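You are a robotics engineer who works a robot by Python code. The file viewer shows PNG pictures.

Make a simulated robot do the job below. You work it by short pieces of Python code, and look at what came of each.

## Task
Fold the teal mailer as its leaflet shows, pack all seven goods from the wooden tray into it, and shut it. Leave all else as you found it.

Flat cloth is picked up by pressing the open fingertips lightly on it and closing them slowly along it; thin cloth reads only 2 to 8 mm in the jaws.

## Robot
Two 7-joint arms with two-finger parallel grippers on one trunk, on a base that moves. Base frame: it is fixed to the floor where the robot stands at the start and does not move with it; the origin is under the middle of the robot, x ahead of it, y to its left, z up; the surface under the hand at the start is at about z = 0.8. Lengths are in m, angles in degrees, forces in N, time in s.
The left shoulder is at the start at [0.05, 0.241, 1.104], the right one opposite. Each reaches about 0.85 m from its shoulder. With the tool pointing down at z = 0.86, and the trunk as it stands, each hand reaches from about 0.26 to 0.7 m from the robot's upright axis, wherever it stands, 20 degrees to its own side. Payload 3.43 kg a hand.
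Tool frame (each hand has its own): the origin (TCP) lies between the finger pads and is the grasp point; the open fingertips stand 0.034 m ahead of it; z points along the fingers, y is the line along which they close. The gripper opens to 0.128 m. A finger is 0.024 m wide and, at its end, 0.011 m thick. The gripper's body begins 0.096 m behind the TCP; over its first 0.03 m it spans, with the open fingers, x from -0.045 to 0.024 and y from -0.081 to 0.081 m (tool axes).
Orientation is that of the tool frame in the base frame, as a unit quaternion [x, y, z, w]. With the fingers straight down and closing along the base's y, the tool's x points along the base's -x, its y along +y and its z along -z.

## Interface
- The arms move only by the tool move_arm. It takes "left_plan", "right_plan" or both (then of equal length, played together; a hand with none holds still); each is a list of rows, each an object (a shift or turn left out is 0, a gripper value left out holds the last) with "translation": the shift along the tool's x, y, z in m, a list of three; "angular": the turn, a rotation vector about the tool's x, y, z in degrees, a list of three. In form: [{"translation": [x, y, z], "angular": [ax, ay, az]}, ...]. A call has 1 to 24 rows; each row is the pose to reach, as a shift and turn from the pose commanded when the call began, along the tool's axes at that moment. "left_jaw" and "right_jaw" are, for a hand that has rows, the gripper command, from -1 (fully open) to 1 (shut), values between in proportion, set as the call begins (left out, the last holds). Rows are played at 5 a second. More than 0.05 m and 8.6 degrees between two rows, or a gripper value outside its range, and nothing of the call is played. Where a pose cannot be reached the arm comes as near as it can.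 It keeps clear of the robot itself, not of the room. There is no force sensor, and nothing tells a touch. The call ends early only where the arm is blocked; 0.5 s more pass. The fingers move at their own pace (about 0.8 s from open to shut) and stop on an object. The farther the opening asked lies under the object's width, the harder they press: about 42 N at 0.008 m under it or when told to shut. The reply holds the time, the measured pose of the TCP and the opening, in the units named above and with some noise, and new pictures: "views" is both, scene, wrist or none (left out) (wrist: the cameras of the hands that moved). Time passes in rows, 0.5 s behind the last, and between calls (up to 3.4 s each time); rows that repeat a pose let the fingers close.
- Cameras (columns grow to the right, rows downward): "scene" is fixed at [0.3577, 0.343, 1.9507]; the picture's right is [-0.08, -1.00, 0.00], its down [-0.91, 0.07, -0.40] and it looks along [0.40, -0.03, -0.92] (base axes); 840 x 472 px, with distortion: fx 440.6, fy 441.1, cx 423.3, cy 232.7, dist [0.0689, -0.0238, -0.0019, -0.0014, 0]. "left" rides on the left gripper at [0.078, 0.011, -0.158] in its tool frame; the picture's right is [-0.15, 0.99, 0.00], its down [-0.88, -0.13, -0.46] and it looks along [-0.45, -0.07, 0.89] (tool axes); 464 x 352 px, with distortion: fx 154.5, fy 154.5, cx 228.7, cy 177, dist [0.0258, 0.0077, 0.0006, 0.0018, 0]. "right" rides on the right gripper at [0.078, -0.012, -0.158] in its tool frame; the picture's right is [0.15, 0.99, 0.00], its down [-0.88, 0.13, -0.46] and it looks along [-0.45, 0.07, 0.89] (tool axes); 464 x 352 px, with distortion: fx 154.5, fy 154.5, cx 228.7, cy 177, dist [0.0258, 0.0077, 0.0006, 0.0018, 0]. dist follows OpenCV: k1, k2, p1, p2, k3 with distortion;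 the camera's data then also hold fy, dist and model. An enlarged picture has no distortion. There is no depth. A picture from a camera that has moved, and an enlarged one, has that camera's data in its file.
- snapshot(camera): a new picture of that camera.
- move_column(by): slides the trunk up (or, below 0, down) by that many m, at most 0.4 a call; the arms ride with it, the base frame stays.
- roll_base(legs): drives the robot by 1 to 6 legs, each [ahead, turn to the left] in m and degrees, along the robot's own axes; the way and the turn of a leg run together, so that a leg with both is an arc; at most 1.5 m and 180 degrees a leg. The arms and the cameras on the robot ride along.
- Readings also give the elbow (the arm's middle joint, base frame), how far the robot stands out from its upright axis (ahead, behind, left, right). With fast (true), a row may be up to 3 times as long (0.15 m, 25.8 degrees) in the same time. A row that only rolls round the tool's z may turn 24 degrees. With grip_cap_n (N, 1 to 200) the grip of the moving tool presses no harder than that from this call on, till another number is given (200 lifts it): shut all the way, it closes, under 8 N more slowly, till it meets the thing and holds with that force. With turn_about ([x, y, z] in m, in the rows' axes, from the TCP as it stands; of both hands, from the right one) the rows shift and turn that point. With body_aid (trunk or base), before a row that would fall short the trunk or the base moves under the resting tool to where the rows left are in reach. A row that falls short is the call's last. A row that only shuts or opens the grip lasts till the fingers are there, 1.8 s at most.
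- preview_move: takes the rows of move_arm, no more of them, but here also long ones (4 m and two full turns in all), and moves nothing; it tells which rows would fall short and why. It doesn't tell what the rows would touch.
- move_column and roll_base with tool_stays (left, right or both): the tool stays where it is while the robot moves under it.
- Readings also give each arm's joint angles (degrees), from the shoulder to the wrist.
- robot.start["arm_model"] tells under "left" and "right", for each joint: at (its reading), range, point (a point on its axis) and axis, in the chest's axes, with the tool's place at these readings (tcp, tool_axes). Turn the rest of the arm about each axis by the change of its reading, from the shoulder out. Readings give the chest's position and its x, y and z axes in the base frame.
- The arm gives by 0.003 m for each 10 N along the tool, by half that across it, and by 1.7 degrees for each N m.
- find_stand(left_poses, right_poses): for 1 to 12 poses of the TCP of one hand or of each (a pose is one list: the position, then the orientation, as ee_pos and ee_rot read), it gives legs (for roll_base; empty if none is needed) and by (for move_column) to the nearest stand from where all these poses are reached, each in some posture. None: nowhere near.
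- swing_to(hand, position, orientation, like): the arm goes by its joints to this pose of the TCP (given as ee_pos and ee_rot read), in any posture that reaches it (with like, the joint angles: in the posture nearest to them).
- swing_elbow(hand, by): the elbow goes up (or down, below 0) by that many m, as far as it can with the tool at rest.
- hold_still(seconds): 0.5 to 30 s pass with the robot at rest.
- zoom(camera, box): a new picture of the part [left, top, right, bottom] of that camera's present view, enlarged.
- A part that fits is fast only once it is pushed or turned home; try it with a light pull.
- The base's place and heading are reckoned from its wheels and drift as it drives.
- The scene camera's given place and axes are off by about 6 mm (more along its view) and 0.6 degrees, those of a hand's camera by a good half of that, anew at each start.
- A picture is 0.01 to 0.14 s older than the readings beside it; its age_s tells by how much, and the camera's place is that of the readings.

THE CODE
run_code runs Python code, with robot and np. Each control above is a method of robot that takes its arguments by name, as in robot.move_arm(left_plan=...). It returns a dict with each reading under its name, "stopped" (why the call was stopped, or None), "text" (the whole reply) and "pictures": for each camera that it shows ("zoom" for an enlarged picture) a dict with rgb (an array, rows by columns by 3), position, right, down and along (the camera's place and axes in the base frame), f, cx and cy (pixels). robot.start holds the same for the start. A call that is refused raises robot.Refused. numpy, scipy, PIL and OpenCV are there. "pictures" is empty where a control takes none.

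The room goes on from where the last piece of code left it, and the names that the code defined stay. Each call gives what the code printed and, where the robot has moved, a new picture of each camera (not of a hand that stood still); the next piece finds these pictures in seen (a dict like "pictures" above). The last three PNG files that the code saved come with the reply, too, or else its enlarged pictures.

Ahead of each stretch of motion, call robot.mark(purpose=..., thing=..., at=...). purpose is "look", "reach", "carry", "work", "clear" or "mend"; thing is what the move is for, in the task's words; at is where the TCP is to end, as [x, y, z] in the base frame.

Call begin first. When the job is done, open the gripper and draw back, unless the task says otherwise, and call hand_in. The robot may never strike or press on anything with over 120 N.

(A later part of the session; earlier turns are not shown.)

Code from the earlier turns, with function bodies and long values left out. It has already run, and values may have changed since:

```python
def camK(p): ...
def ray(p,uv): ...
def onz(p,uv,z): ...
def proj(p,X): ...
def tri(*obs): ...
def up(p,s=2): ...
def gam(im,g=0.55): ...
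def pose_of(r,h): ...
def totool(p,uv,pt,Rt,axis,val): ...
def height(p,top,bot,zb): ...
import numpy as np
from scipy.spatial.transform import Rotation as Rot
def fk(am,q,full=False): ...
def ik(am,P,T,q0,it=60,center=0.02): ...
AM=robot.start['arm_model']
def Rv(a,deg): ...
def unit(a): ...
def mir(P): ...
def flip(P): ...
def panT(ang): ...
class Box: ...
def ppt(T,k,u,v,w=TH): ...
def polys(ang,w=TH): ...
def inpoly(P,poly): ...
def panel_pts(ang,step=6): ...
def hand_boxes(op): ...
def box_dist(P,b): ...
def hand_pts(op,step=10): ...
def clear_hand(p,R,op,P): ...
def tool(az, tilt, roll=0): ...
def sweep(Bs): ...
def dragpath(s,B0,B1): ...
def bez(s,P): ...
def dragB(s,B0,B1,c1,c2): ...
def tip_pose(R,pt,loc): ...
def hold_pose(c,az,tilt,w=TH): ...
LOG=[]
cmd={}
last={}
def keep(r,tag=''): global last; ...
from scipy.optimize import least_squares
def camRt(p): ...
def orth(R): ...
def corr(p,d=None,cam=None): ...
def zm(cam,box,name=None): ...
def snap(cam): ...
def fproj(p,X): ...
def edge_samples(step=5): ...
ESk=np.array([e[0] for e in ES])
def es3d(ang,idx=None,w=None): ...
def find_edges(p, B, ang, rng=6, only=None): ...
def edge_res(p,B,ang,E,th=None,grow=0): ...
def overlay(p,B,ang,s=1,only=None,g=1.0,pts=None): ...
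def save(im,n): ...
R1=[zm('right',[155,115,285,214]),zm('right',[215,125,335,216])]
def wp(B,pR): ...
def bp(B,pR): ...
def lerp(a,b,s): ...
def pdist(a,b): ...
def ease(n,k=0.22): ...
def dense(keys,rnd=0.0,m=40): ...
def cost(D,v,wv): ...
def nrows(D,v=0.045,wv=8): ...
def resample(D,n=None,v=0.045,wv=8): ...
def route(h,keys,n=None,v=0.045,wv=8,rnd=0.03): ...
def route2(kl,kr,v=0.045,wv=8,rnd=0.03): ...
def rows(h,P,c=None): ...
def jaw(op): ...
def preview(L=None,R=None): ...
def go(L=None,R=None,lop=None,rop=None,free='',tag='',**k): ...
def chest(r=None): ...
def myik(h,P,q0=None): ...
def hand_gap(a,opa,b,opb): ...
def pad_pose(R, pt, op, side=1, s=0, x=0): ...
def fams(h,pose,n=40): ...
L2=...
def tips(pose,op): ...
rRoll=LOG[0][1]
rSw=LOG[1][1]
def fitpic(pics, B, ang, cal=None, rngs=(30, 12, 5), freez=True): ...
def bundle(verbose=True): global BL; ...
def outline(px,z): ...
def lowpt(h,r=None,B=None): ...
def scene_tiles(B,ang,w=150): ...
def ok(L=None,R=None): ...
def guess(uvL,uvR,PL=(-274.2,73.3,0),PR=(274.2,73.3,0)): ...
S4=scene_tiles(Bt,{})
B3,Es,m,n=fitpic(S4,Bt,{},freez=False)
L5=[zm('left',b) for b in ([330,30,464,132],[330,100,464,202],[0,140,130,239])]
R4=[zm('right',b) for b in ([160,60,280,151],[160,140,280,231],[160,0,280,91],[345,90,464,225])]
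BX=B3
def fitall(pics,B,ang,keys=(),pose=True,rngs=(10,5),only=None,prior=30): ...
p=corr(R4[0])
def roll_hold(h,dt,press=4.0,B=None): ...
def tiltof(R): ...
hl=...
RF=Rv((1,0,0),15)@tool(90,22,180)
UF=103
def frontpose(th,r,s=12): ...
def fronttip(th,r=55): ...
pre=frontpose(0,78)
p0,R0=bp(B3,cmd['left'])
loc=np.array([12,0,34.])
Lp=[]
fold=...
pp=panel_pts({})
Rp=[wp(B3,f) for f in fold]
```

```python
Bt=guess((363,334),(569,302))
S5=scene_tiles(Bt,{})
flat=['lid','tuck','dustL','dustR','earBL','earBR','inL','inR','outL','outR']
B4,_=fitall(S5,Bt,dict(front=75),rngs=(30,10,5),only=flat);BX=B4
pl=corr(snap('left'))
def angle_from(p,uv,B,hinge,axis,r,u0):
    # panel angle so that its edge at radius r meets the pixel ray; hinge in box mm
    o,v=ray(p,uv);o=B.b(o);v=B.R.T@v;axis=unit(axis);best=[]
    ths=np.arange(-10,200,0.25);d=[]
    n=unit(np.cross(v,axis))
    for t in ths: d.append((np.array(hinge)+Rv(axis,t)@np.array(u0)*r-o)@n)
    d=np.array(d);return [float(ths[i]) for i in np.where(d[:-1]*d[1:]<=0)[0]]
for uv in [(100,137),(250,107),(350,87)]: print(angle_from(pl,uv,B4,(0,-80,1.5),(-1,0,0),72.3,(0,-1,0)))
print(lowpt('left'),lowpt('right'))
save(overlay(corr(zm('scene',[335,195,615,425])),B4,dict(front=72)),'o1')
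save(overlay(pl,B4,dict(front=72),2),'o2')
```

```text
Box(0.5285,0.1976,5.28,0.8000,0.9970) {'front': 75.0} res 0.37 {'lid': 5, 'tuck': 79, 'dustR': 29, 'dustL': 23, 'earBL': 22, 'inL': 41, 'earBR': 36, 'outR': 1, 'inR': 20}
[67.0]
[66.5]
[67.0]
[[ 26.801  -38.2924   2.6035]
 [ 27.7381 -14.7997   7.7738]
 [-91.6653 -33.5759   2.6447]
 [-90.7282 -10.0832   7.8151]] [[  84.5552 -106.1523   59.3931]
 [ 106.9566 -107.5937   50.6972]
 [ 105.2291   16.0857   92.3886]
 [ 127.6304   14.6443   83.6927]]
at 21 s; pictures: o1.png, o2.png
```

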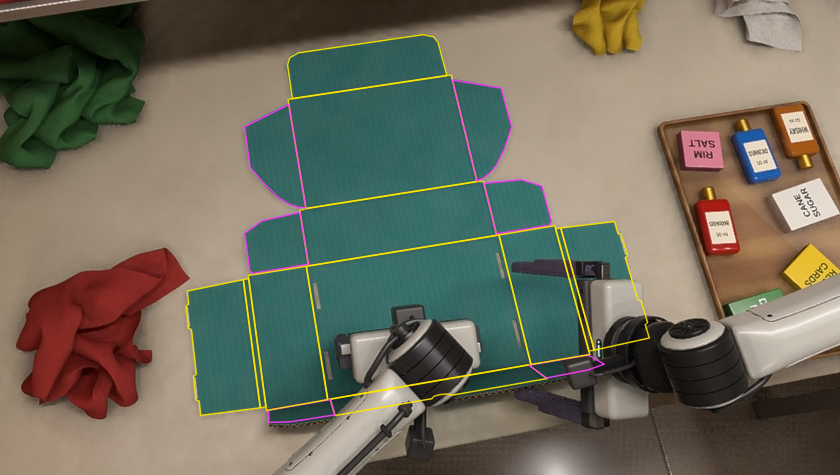

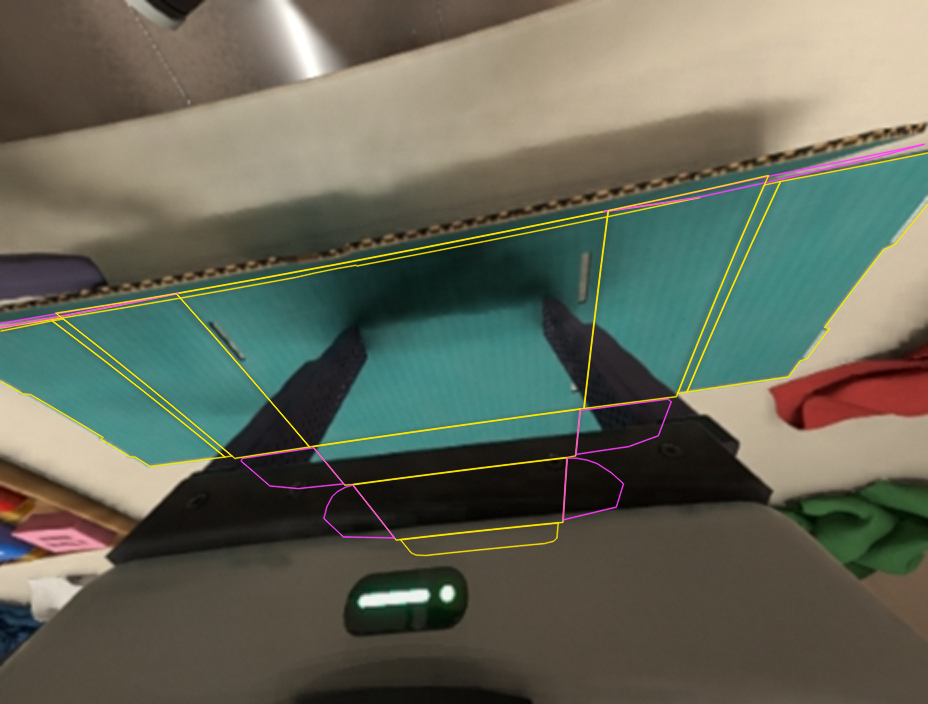

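```python
MOUNT={}
for h in ('left','right'):
    p=robot.start['pictures'][h];R,t=camRt(p);tp,tR=pose_of(robot.start,h)
    print(h,tR.T@(t-tp))
    MOUNT[h]=(np.array([0.078,0.0115 if h=='left' else -0.012,-0.158]),orth(tR.T@R))
def now(h):
    R,t=camRt(snap(h));tR=orth(R)@MOUNT[h][1].T;return t-tR@MOUNT[h][0],tR
for h in ('left','right'):
    a=now(h);b=pose_of(last,h);print(h,(a[0]-b[0])*1000@BX.R,np.degrees(Rot.from_matrix(a[1]@b[1].T).as_rotvec())@BX.R)
    for pp,rr in ((L2[0],rSw),(L5[0],LOG[-3][1])) if h=='left' else ((R1[0],rRoll),(R4[0],LOG[-3][1])):
        R,t=camRt(pp);tp,tR=pose_of(rr,h);print('   mount',tR.T@(t-tp))
print([(t,r['time_s']) for t,r in LOG])
z=zm('right',[130,90,230,200]);z2=zm('left',[0,100,120,190])
save(gam(np.hstack([z['rgb'],z2['rgb']]),.7),'o1')
```

```text
left [ 0.0773  0.0124 -0.1588]
right [ 0.078  -0.0126 -0.1583]
left [-0.1263  0.1922  0.7056] [0.0896 0.0063 0.0436]
   mount [ 0.0779  0.0128 -0.1582]
   mount [ 0.0785  0.0112 -0.1585]
right [ 0.6627 -0.9562  1.7966] [-0.1265  0.2039  0.0209]
   mount [ 0.0795 -0.0112 -0.1589]
   mount [ 0.0774 -0.0119 -0.1588]
[('roll', 1.7), ('swing', 5.9), ('touch', 9.5), ('drag', 12.3), ('rehold', 14.2), ('drag2', 16.5), ('prefront', 18.0), ('front', 21.1)]
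at 21 s; pictures: o1.png
```

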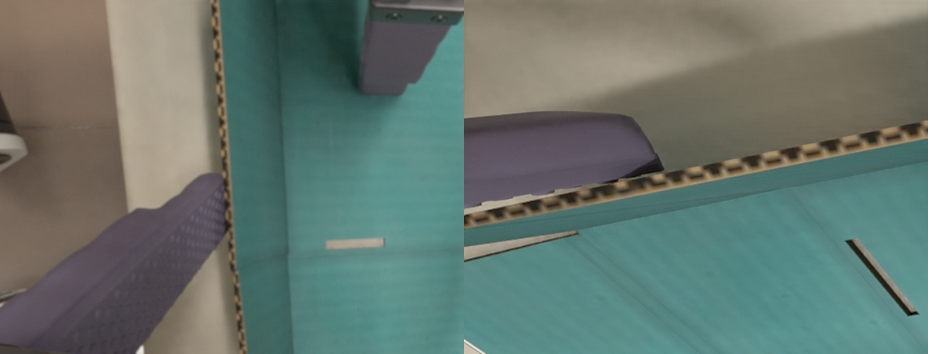

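```python
def roll_rows(h,target,n,B=None):
    B=B or BX;p0,R0=bp(B,cmd[h]);loc=np.array([12,0,34.]);out=[]
    for s in ease(n):
        R=lerp((p0,R0),target,s)[1];c=(1-s)*(p0+R0@loc)+s*(target[0]+target[1]@loc);out.append(wp(B,(c-R@loc,R)))
    return out
hl=roll_hold('left',8,press=8.0);print(tiltof(hl[1]))
Lp=roll_rows('left',hl,3)
RF=Rv((1,0,0),15)@tool(90,22,180);UF=100
cur=bp(B4,cmd['right'])
def tipc(th,r,R):
    t=np.radians(th);return pad_pose(R,(UF,-80-r*np.cos(t)-1.5*np.sin(t),1.5+r*np.sin(t)-1.5*np.cos(t)),128,side=-1,s=0)
seq=[(64,58,.2),(65,58,.5),(68,59,.8),(75,60,1),(85,61,1),(95,61,1),(104,61,1),(111,61,1),(115,61,1)]
Rp=[wp(B4,tipc(th,r,lerp(cur,(cur[0],RF),s)[1])) for th,r,s in seq]
Lp+=[Lp[-1]]*(len(Rp)-3)
print([hand_gap(a,118,b,128) for a,b in zip(Lp,Rp)][::2],np.round(cur[0]),[np.round(B4.b(p[0])) for p in Rp[:3]])
print(clear_hand(hl[0]+[0,0,8],hl[1],118,panel_pts(dict(front=116))['front']))
if ok(Lp,Rp):
    robot.mark(purpose='work',thing='front wall of the teal mailer',at=Rp[-1][0].tolist())
    go(Lp,Rp,tag='front2');print(lowpt('left'),lowpt('right'))
    B5,_=fitall(scene_tiles(B4,{}),B4,dict(front=110),rngs=(40,12,5),only=flat)
    save(overlay(corr(snap('left')),B5,dict(front=113),2),'o1')
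```

```text
4.000000000000042
[(49.0, 'wrist'), (50.2, 'wrist'), (48.0, 'wrist'), (47.2, 'wrist'), (46.8, 'wrist')] [117. -57. 101.] [array([120., -55., 100.]), array([117., -53., 100.]), array([115., -50., 103.])]
(5.0, 'f-1')
L * box [-31.8 -23.8  37.8] err [0.2 2.5 8.3] [ 0.47 -0.04  0.55] op 117.9 q [  69   18  -68   91   67 -101   49]
R * box [111.1  -0.8 109.9] err [-1.6  1.1  5.5] [-0.25  0.55 -0.17] op 127.9 q [100  44 -99 117 -99  62  -2]
["left joints allow a turn about the tool's z of: [220.0, -130.0]", "right joints allow a turn about the tool's z of: [170.0, -170.0]"]
[[ 27.0038 -34.9066   2.9017]
 [ 27.7255 -10.9175   4.7781]
 [-91.2018 -31.3468   2.852 ]
 [-90.4802  -7.3577   4.7284]] [[ 86.5981 -55.8883  67.6196]
 [108.8401 -53.6609  58.684 ]
 [ 87.2936  68.1735 100.2759]
 [109.5356  70.4009  91.3402]]
Box(0.5345,0.1991,8.12,0.8000,0.9970) {'front': 110.0} res 0.37 {'lid': 5, 'tuck': 66, 'dustR': 32, 'dustL': 23, 'earBL': 22, 'inL': 40, 'outL': 12, 'earBR': 39, 'inR': 7}
at 23 s; pictures: scene, right, left, o1.png
```

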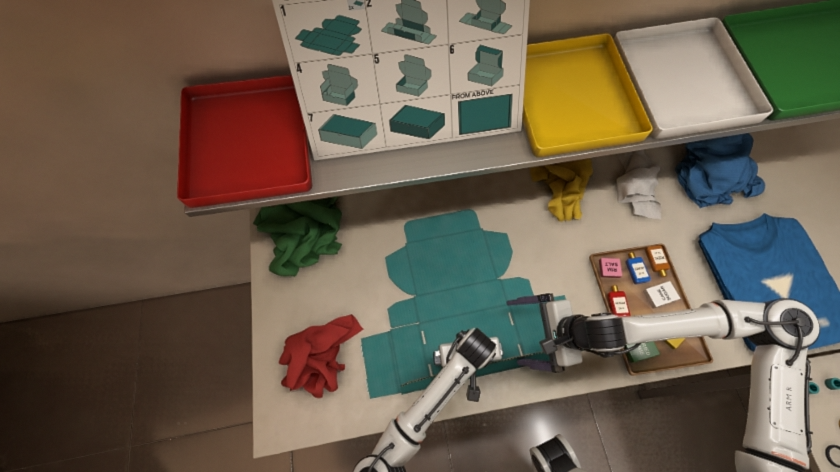

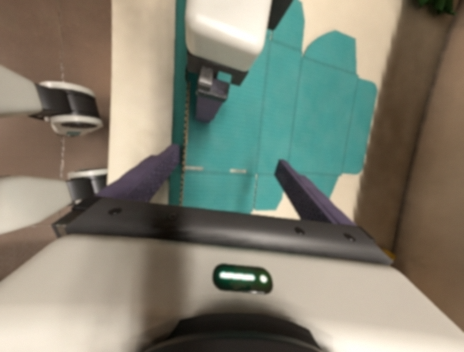

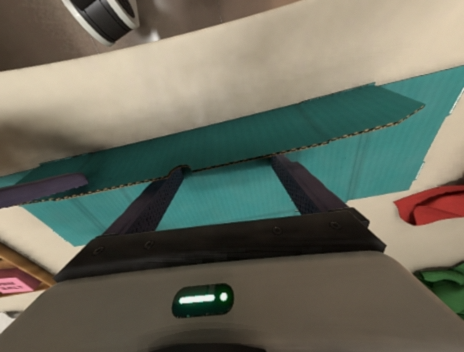

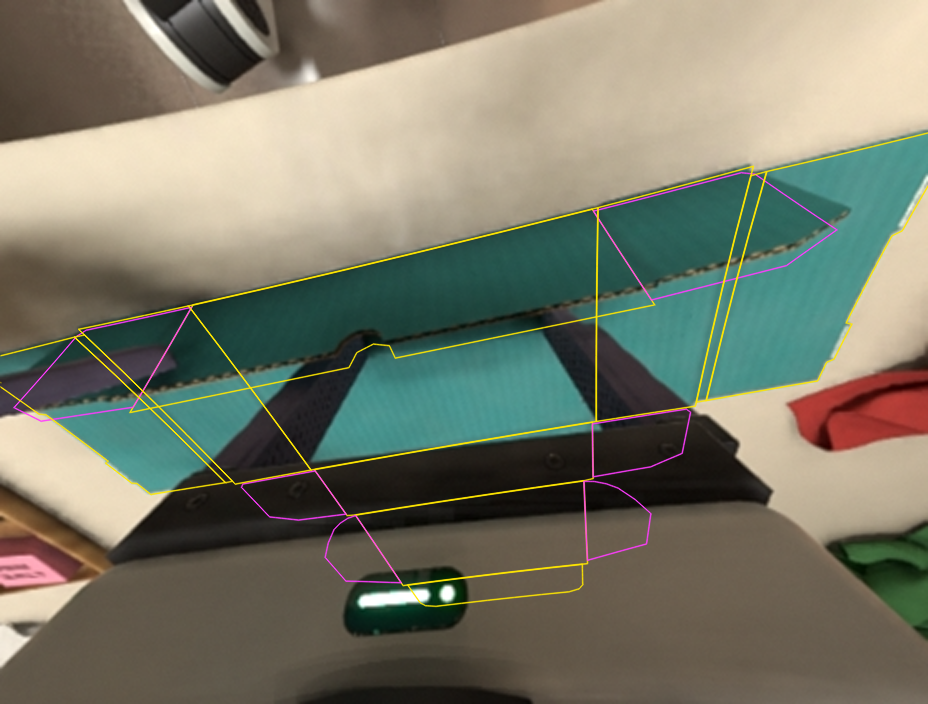

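```python
BX=B5
print(last['text'])
for h in ('left','right'):
    a=now(h);b=cmd[h];print(h,(a[0]-b[0])*1000@BX.R,np.degrees(Rot.from_matrix(a[1]@b[1].T).as_rotvec())@BX.R)
pl=corr(snap('left'))
for uv in [(100,188),(230,163),(320,147)]: print(angle_from(pl,uv,B5,(0,-80,1.5),(-1,0,0),72.3,(0,-1,0)))
z=zm('right',[130,110,230,210]);z2=zm('left',[0,140,120,230])
save(gam(np.hstack([z['rgb'],z2['rgb']]),.7),'o1')
print([ (t,r['chest position']) for t,r in LOG])
```

```text
time_s: 23.1
left_ee_pos: [0.502, 0.227, 0.8377]
left_ee_rot: [-0.031, 0.999, 0.001, 0.039]
left_grip_width: 0.1179
left_joint angles: [69.3, 18.3, -68.5, 90.8, 66.6, -101.3, 49.2]
left_elbow: [0.2695, 0.428, 1.0054]
right_ee_pos: [0.5379, 0.0872, 0.9096]
right_ee_rot: [0.639, 0.734, 0.224, -0.058]
right_grip_width: 0.1279
right_joint angles: [99.8, 43.7, -98.8, 116.7, -98.6, 62.0, -1.7]
right_elbow: [0.4821, -0.3079, 1.1421]
left joints allow a turn about the tool's z of: [220.0, -130.0]
right joints allow a turn about the tool's z of: [170.0, -170.0]
trunk travel left (down, up): [-0.275, 0.126]
robot x, y, heading: [0.0618, 0.0061, 19.8]
stands out: [0.554, 0.28, 0.388, 0.503]
chest position: [0.0619, 0.0102, 1.1038]
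chest axes: [[0.9407, 0.3391, 0.0016], [-0.3391, 0.9407, -0.0001], [-0.0015, -0.0005, 1.0]]
left [-0.2157  1.7815  8.1129] [ 0.5039 -0.0278  0.4249]
right [-0.7875  0.2029  4.7582] [-0.2386  0.6523 -0.1598]
[102.5]
[104.5]
[107.0, 198.5]
[('roll', [0.0619, 0.0111, 1.1034]), ('swing', [0.0635, 0.0111, 1.102]), ('touch', [0.0623, 0.0102, 1.1046]), ('drag', [0.0647, 0.0108, 1.1028]), ('rehold', [0.0627, 0.0114, 1.1033]), ('drag2', [0.0632, 0.0103, 1.1043]), ('prefront', [0.063, 0.0109, 1.1054]), ('front', [0.0632, 0.0108, 1.1056]), ('front2', [0.0619, 0.0102, 1.1038])]
at 23 s; pictures: o1.png
```

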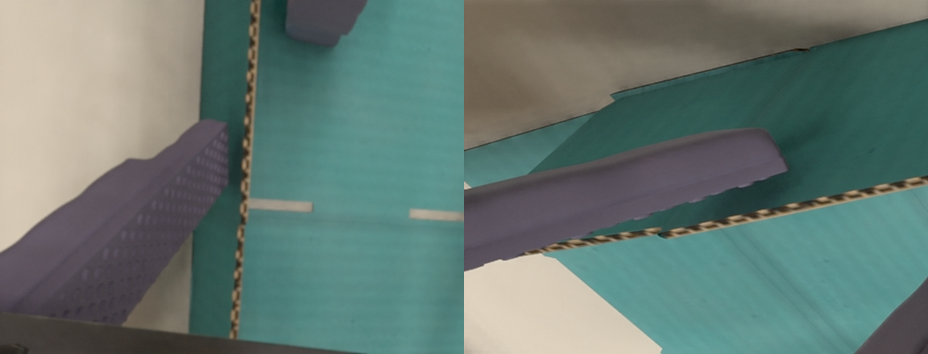

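```python
cur=bp(B5,cmd['right'])
Rp=route('right',[wp(B5,(cur[0]+[0,-20,6],cur[1])),wp(B5,(cur[0]+[0,-42,8],cur[1]))],n=4)
robot.mark(purpose='clear',thing='front wall of the teal mailer',at=Rp[-1][0].tolist())
go(R=Rp,tag='ease');print(lowpt('right'))
B6,_=fitall(scene_tiles(B5,{}),B5,dict(front=90),rngs=(20,5),only=flat)
save(overlay(corr(snap('left')),B6,dict(front=80),2),'o1')
```

```text
L   box [-32.3 -28.2  37.8] err [0.4 2.6 8.3] [ 0.47 -0.06  0.55] op 117.9 q [  69   18  -68   91   67 -101   49]
R * box [112.6 -54.4 117.1] err [-0.5  1.3  4.6] [ 0.41  0.21 -0.26] op 127.9 q [ 101   44  -98  125 -101   65    6]
["right joints allow a turn about the tool's z of: [170.0, -180.0]"]
[[  85.5663 -107.6228   73.9812]
 [ 107.9482 -106.4334   65.1978]
 [  92.3714   15.8744  108.0457]
 [ 114.7534   17.0638   99.2622]]
Box(0.5345,0.1991,8.10,0.8000,0.9970) {'front': 90.0} res 0.38 {'lid': 5, 'tuck': 70, 'dustR': 31, 'dustL': 24, 'earBL': 22, 'inL': 40, 'outL': 2, 'earBR': 38, 'outR': 1, 'inR': 18}
at 25 s; pictures: scene, right, o1.png
```

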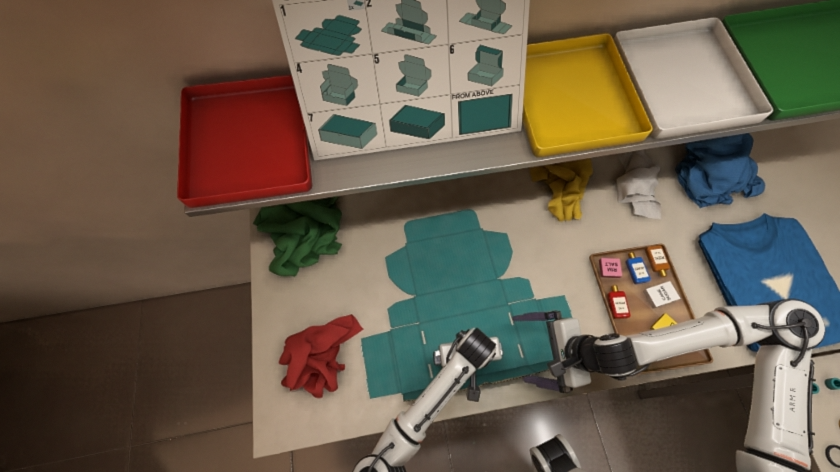

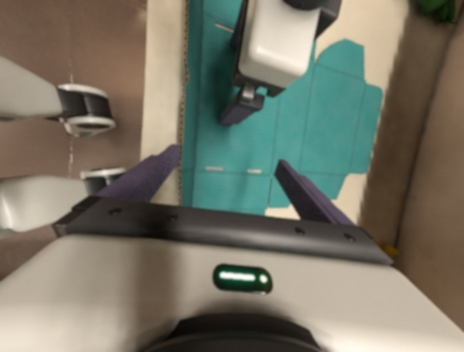

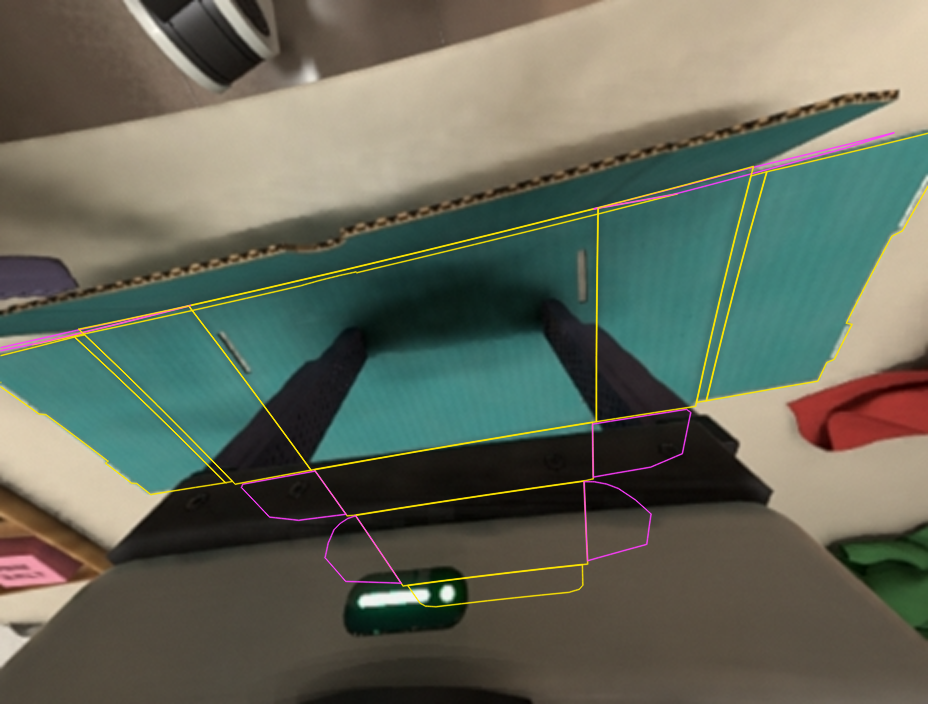

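```python
BX=B6
pl=corr(snap('left'))
for uv in [(50,143),(130,126),(230,106),(300,90)]: print(angle_from(pl,uv,B6,(0,-80,1.5),(-1,0,0),72.3,(0,-1,0)))
z=zm('right',[140,115,220,195]);z2=zm('left',[0,110,80,180])
save(gam(np.hstack([z['rgb'],z2['rgb']]),.7),'o1')
for t,r in LOG[-5:]:
    c,Rc=chest(r)
    for h in('left','right'):
        p,T=fk(AM[h],r[h+'_joint angles']);m=pose_of(r,h)
        print(t,h,np.round((m[0]-(Rc@p+c))*1000@BX.R,1),np.round(np.degrees(Rot.from_matrix(m[1]@(Rc@T).T).as_rotvec())@BX.R,2),end=' | ')
    print(r['chest axes'][0],r['chest axes'][1])
```

```text
[68.0]
[68.75]
[71.25]
[72.25]
drag2 left [-0.5 -0.1 -0.2] [-0.13  0.02 -0.01] | drag2 right [-0.4  0.6 -1.3] [-0.12  0.04 -0.01] | [0.9408, 0.339, 0.0005] [-0.339, 0.9408, 0.0002]
prefront left [ 1.   0.1 -0.5] [ 0.05  0.11 -0.1 ] | prefront right [-0.8 -0.7 -0.3] [-0.03 -0.01 -0.03] | [0.9407, 0.3391, 0.0007] [-0.3391, 0.9407, -0.0001]
front left [ 0.4  0.3 -0. ] [-0.12  0.05 -0.02] | front right [ 1.   0.5 -0.2] [-0.01 -0.12 -0.01] | [0.9408, 0.339, 0.0005] [-0.339, 0.9408, 0.0002]
front2 left [0.3 1.7 1. ] [ 0.04 -0.01  0.04] | front2 right [-0.7  1.8  2.5] [0.01 0.04 0.08] | [0.9407, 0.3391, 0.0016] [-0.3391, 0.9407, -0.0001]
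ease left [0.1 1.9 1.2] [0.14 0.04 0.07] | ease right [0.2 0.6 2. ] [ 0.07  0.07 -0.06] | [0.9408, 0.3391, 0.0013] [-0.3391, 0.9408, 0.0001]
at 25 s; pictures: o1.png
```

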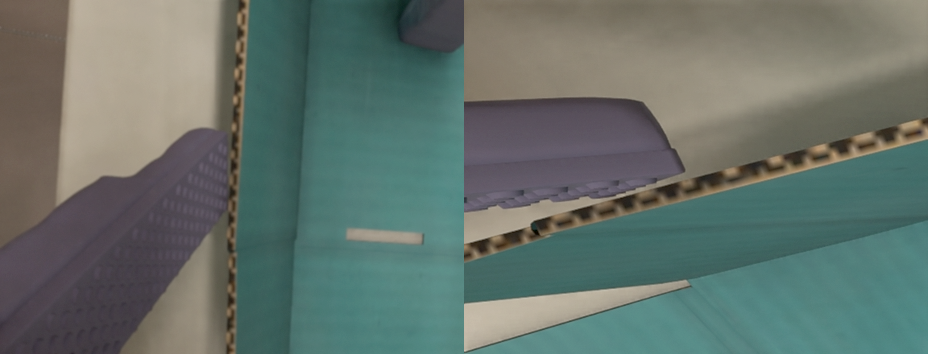

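```python
cmd['right']=lerp(cmd['right'],pose_of(last,'right'),0.5)
def wallgrip(th,r=40,u=92,side=18,hv=-80):
    # tool in the plane of the front wall at angle th, fingertips at radius r
    R=Rv((-1,0,0),th-90)@tool(90,side,180);t=np.radians(th)
    tip=np.array([u,hv-r*np.cos(t),1.5+r*np.sin(t)]);return tip-R[:,2]*34,R
print(wallgrip(75)[1][:,2],RF[:,2])
HL=hold_pose((-48,28),-8,10,w=3.3)
cur=bp(B6,cmd['left'])
kl=[wp(B6,(cur[0]+[0,2,20],cur[1])),wp(B6,(HL[0]+[0,0,12],HL[1])),wp(B6,(HL[0]+[0,0,-5],HL[1]))]
kr=[wp(B6,wallgrip(62,42))]
Lp,Rp=route2(kl,kr,v=0.025,wv=6,rnd=0.01)
Rp=route('right',kr,n=4);Rp+=[Rp[-1]]*(len(Lp)-4)
print(len(Lp),[hand_gap(a,118,b,100) for a,b in zip(Lp,Rp)],[hand_gap(Lp[-1],118,wp(B6,wallgrip(t)),3) for t in(70,90,110,135)])
print([clear_hand(*wallgrip(t),3,np.vstack([v for k,v in panel_pts({}).items() if k not in('front','earFR','earFL')])) for t in(62,135,145)])
print(clear_hand(*wallgrip(62,42),66,np.vstack(list(panel_pts({}).values()))))
if ok(Lp,Rp) and ok(None,[wp(B6,wallgrip(t)) for t in(62,90,115,140)]):
    robot.mark(purpose='reach',thing='front wall of the teal mailer',at=Rp[-1][0].tolist())
    go(Lp,Rp,rop=66,free='r',tag='straddle');print(lowpt('left'),lowpt('right'))
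    B7,_=fitall(scene_tiles(B6,{}),B6,dict(front=60),rngs=(20,5),only=flat)
    save(overlay(corr(snap('left')),B7,dict(front=65),2),'o1')
    save(overlay(corr(snap('right')),B7,dict(front=65),2),'o2')
```

```text
[-0.309   0.2462 -0.9187] [-0.3746  0.24   -0.8956]
5 [(48.0, 'wrist'), (48.2, 'f-1'), (56.7, 'f-1'), (76.4, 'f-1'), (75.9, 'f-1')] [(87.8, 'wrist'), (49.7, 'body2'), (26.5, 'body2'), (46.9, 'body2')]
[(36.3, 'f+0'), (16.9, 'f+0'), (10.6, 'f+0')]
(13.6, 'f-0')
L * box [-48.6  36.5  39. ] err [-1.4  2.6  5.1] [ 0.09 -0.04  0.25] op 117.8 q [ 72  16 -69  80  64 -94  37]
R * box [ 101.7 -116.1   66.9] err [-0.8 -1.2 -0.2] [0.14 0.36 0.24] op 66.2 q [  98   34 -106  140 -129   75   31]
["left joints allow a turn about the tool's z of: [210.0, -160.0]", "right joints allow a turn about the tool's z of: [190.0, -260.0]"]
[[   9.1853   22.6916    3.364 ]
 [  12.3805   46.1754    7.5849]
 [-107.8934   38.6322    3.3016]
 [-104.6983   62.1161    7.5225]] [[  79.5685 -131.9295   26.0629]
 [ 102.4069 -128.326    19.3593]
 [  79.5222  -73.3769   57.3802]
 [ 102.3606  -69.7734   50.6767]]
Box(0.5430,0.2012,8.90,0.8000,0.9970) {'front': 60.0} res 0.38 {'lid': 5, 'tuck': 28, 'dustR': 33, 'dustL': 23, 'earBR': 33, 'earBL': 22, 'inL': 41, 'outR': 1, 'inR': 51}
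at 26 s; pictures: scene, right, left, o1.png, o2.png
```

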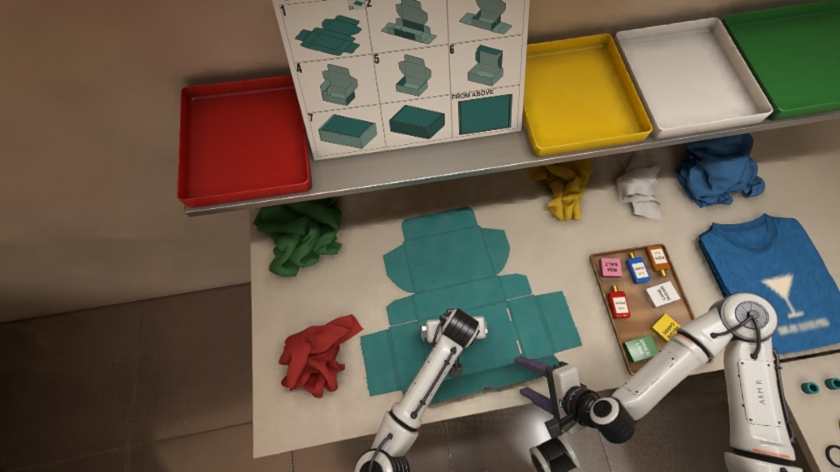

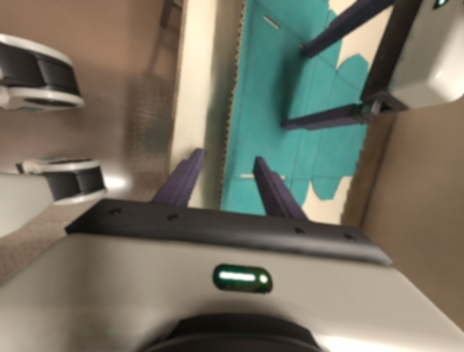

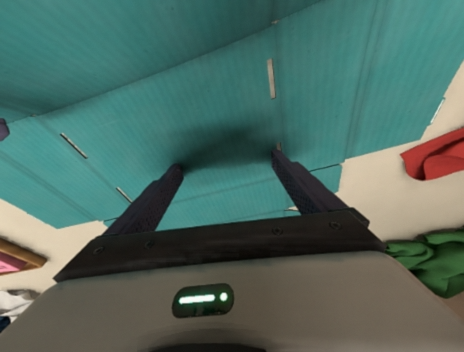

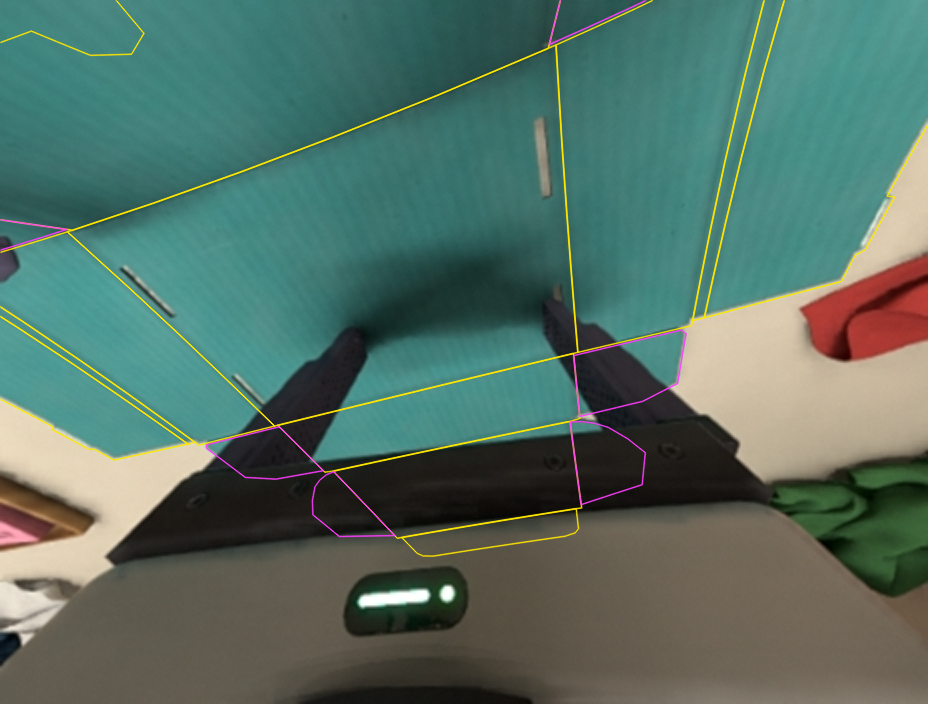

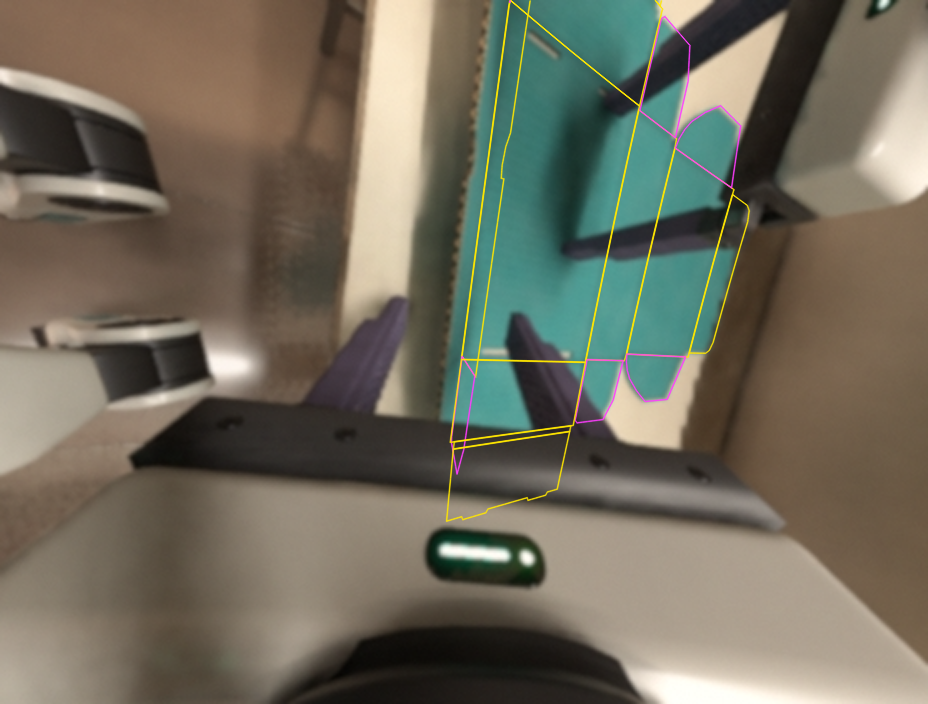

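```python
BX=B7
pr=corr(snap('right'))
for uv in [(229,115),(240.5,25),(221.5,200)]: print(angle_from(pr,uv,B7,(0,-80,1.5),(-1,0,0),72.3,(0,-1,0)))
z=corr(zm('scene',[390,360,550,420]))
save(overlay(z,B7,dict(front=53)),'o1')
print(lowpt('left'))
```

```text
[48.5]
[49.0]
[51.5]
[[  10.2259   13.8482    3.364 ]
 [  13.75     37.2849    7.5849]
 [-106.6178   31.429     3.3016]
 [-103.0937   54.8657    7.5225]]
at 26 s; pictures: o1.png
```

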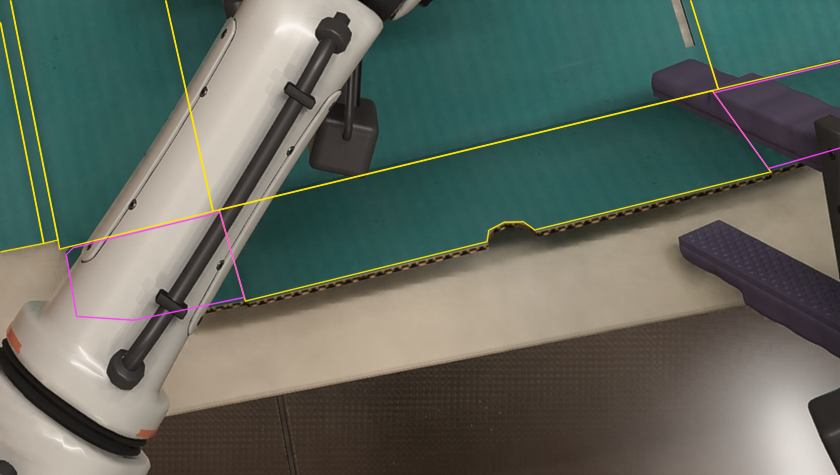

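```python
src=open('model.py').read().replace("B['cam']=((55,105),(-35,35),(-188,-140))","B['cam']=((60,100),(-30,30),(-188,-146))");open('model.py','w').write(src)
exec(src[src.index('def hand_boxes'):src.index('def box_dist')])
flatP=np.vstack([v for k,v in panel_pts({}).items() if k not in('front','earFR','earFL')])
for side in (18,25,32):
    P=[wp(B7,wallgrip(t,48,88,side)) for t in(64,75,90,105,120,135,148)]
    print(side,[hand_gap(pose_of(last,'left'),118,p,3)[0] for p in P],clear_hand(*wallgrip(148,48,88,side),3,flatP));print(np.round(myik('right',P)[[0,-1]]));print(ok(None,P))
```

```text
18 [105.9, 75.8, 54.1, 33.2, 32.6, 61.8, 62.5] (13.1, 'f+0')
[[  96.   35. -102.  137. -124.   74.   25.    0.    0.]
 [  79.    6.  -95.   21.  -43.  112.  -47.    6.    5.]]
right hand would fall short: row 7 (row 7: joint 6 at its end (1 is at the shoulder); short by 0.006 m and 5.0 degrees; no clear posture reaches the last pose from here; it does with the base 0.1 m ahead and 0.0 to the left; it does with the tool turned by [16.0, 2.0, -25.0] degrees about the base axes; with body_aid the robot looks for a place from which the rows are in reach)
False
25 [106.5, 96.2, 77.1, 57.2, 56.9, 64.8, 65.1] (12.2, 'f+0')
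[[  91.   43. -100.  140. -130.   68.   20.    0.    0.]
 [  77.    3.  -94.   12.  -41.  113.  -50.   15.    4.]]
True
32 [107.2, 98.1, 86.6, 77.0, 69.7, 65.9, 66.4] (11.5, 'f+0')
[[  85.   51.  -98.  141. -135.   59.   15.    0.    0.]
 [  75.   17.  -89.   34.  -38.  104.  -43.    0.    0.]]
True
at 26 s; pictures: scene
```

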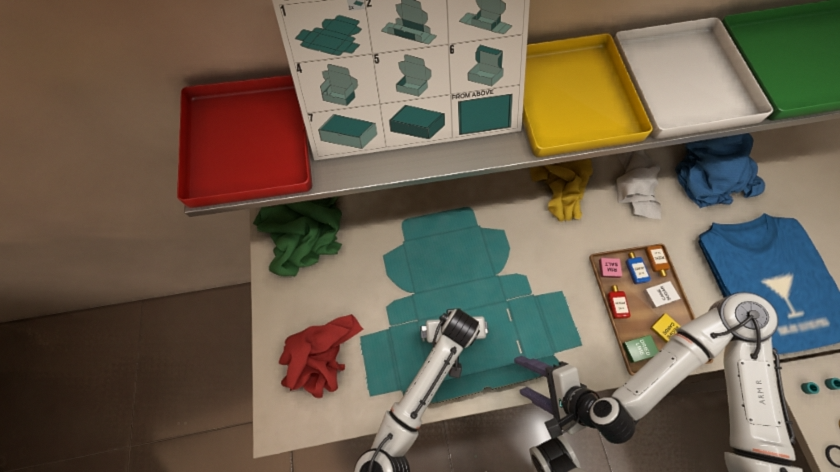

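```python
g=lambda t: wp(B7,wallgrip(t,47,88,30))
Rp=route('right',[g(62)],n=4)
Rq=resample([g(t) for t in np.linspace(62,148,87)],wv=7.5)
if ok(None,Rp+Rq):
    robot.mark(purpose='work',thing='front wall of the teal mailer',at=Rq[-1][0].tolist())
    go(R=Rp+[Rp[-1]]+Rq,rop=0,tag='crease front')
    B8,_=fitall(scene_tiles(B7,{}),B7,dict(front=148),rngs=(20,5),only=flat)
    save(overlay(corr(snap('left')),B8,dict(front=148),2),'o1')
```

```text
L   box [-47.3  28.3  39. ] err [-1.3  2.5  5.1] [0.45 0.02 0.26] op 118.1 q [ 72  17 -69  80  64 -94  38]
R * box [104.  -13.2  44.6] err [-1.   1.9  2.6] [ 0.73 -0.09  0.61] op 2.1 q [ 78  13 -97  30 -34 106 -46]
["right joints allow a turn about the tool's z of: [230.0, -130.0]"]
Box(0.5443,0.2009,9.44,0.8000,0.9970) {'front': 148.0} res 0.39 {'lid': 5, 'tuck': 28, 'dustR': 33, 'dustL': 24, 'earBR': 20, 'earBL': 22, 'inL': 40, 'outL': 2, 'inR': 45, 'outR': 2}
at 31 s; pictures: scene, right, o1.png
```

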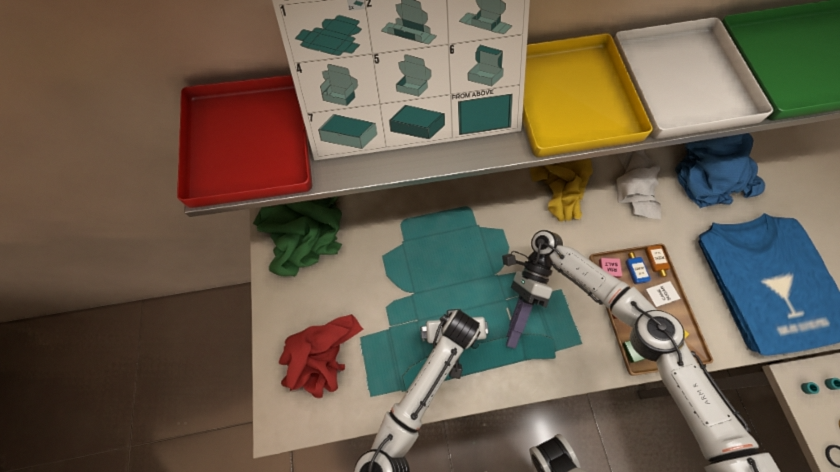

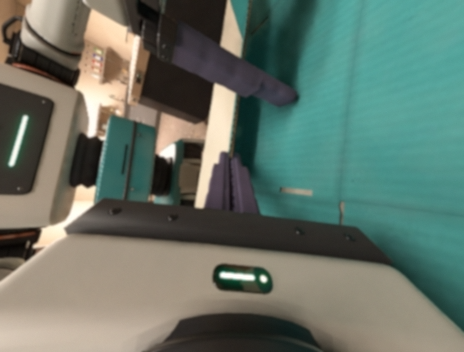

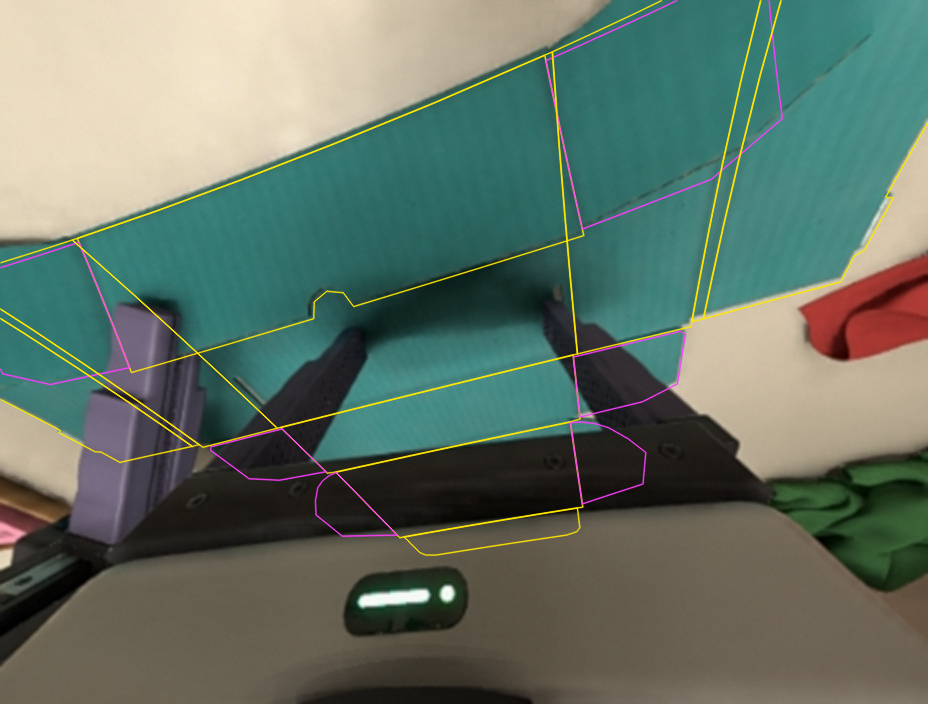

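```python
BX=B8
g=lambda t,r=47: wp(B8,wallgrip(t,r,88,30))
Rp=resample([cmd['right']]+[g(t) for t in np.linspace(146,98,49)],wv=8.2)
robot.mark(purpose='work',thing='front wall of the teal mailer',at=g(86)[0].tolist())
go(R=Rp,tag='back')
robot.mark(purpose='clear',thing='front wall of the teal mailer',at=g(86,55)[0].tolist())
go(R=[g(92,49),g(87,53),g(85,56)],rop=70,free='r',tag='open')
B9,_=fitall(scene_tiles(B8,{}),B8,dict(front=85),rngs=(20,5),only=flat);BX=B9
save(overlay(corr(snap('right')),B9,dict(front=85),2),'o2')
save(overlay(corr(zm('scene',[390,345,560,410])),B9,dict(front=85)),'o1')
```

```text
L   box [-47.5  27.6  39. ] err [-1.3  2.6  5.1] [0.34 0.03 0.26] op 118.1 q [ 72  17 -69  80  64 -94  38]
R * box [103.9 -68.7  77.8] err [-1.1  0.6  0.6] [-0.16  0.09 -0.02] op 2.3 q [  99   45 -105  108  -67   54  -24]
["right joints allow a turn about the tool's z of: [230.0, -150.0]"]
L   box [-47.5  27.7  39. ] err [-1.3  2.7  5.1] [0.22 0.05 0.26] op 118.1 q [ 72  17 -69  80  64 -94  38]
R * box [105.2 -86.2  85.2] err [ 0.2  1.2 -1.5] [-0.28  0.07 -0.03] op 69.8 q [ 104   48 -109  122  -87   48   -8]
["right joints allow a turn about the tool's z of: [180.0, -160.0]"]
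Box(0.5449,0.2010,9.60,0.8000,0.9970) {'front': 85.0} res 0.38 {'lid': 5, 'tuck': 27, 'dustR': 33, 'dustL': 24, 'earBR': 42, 'earBL': 22, 'inL': 41, 'outL': 3, 'outR': 7, 'inR': 21}
at 34 s; pictures: scene, right, o2.png, o1.png
```

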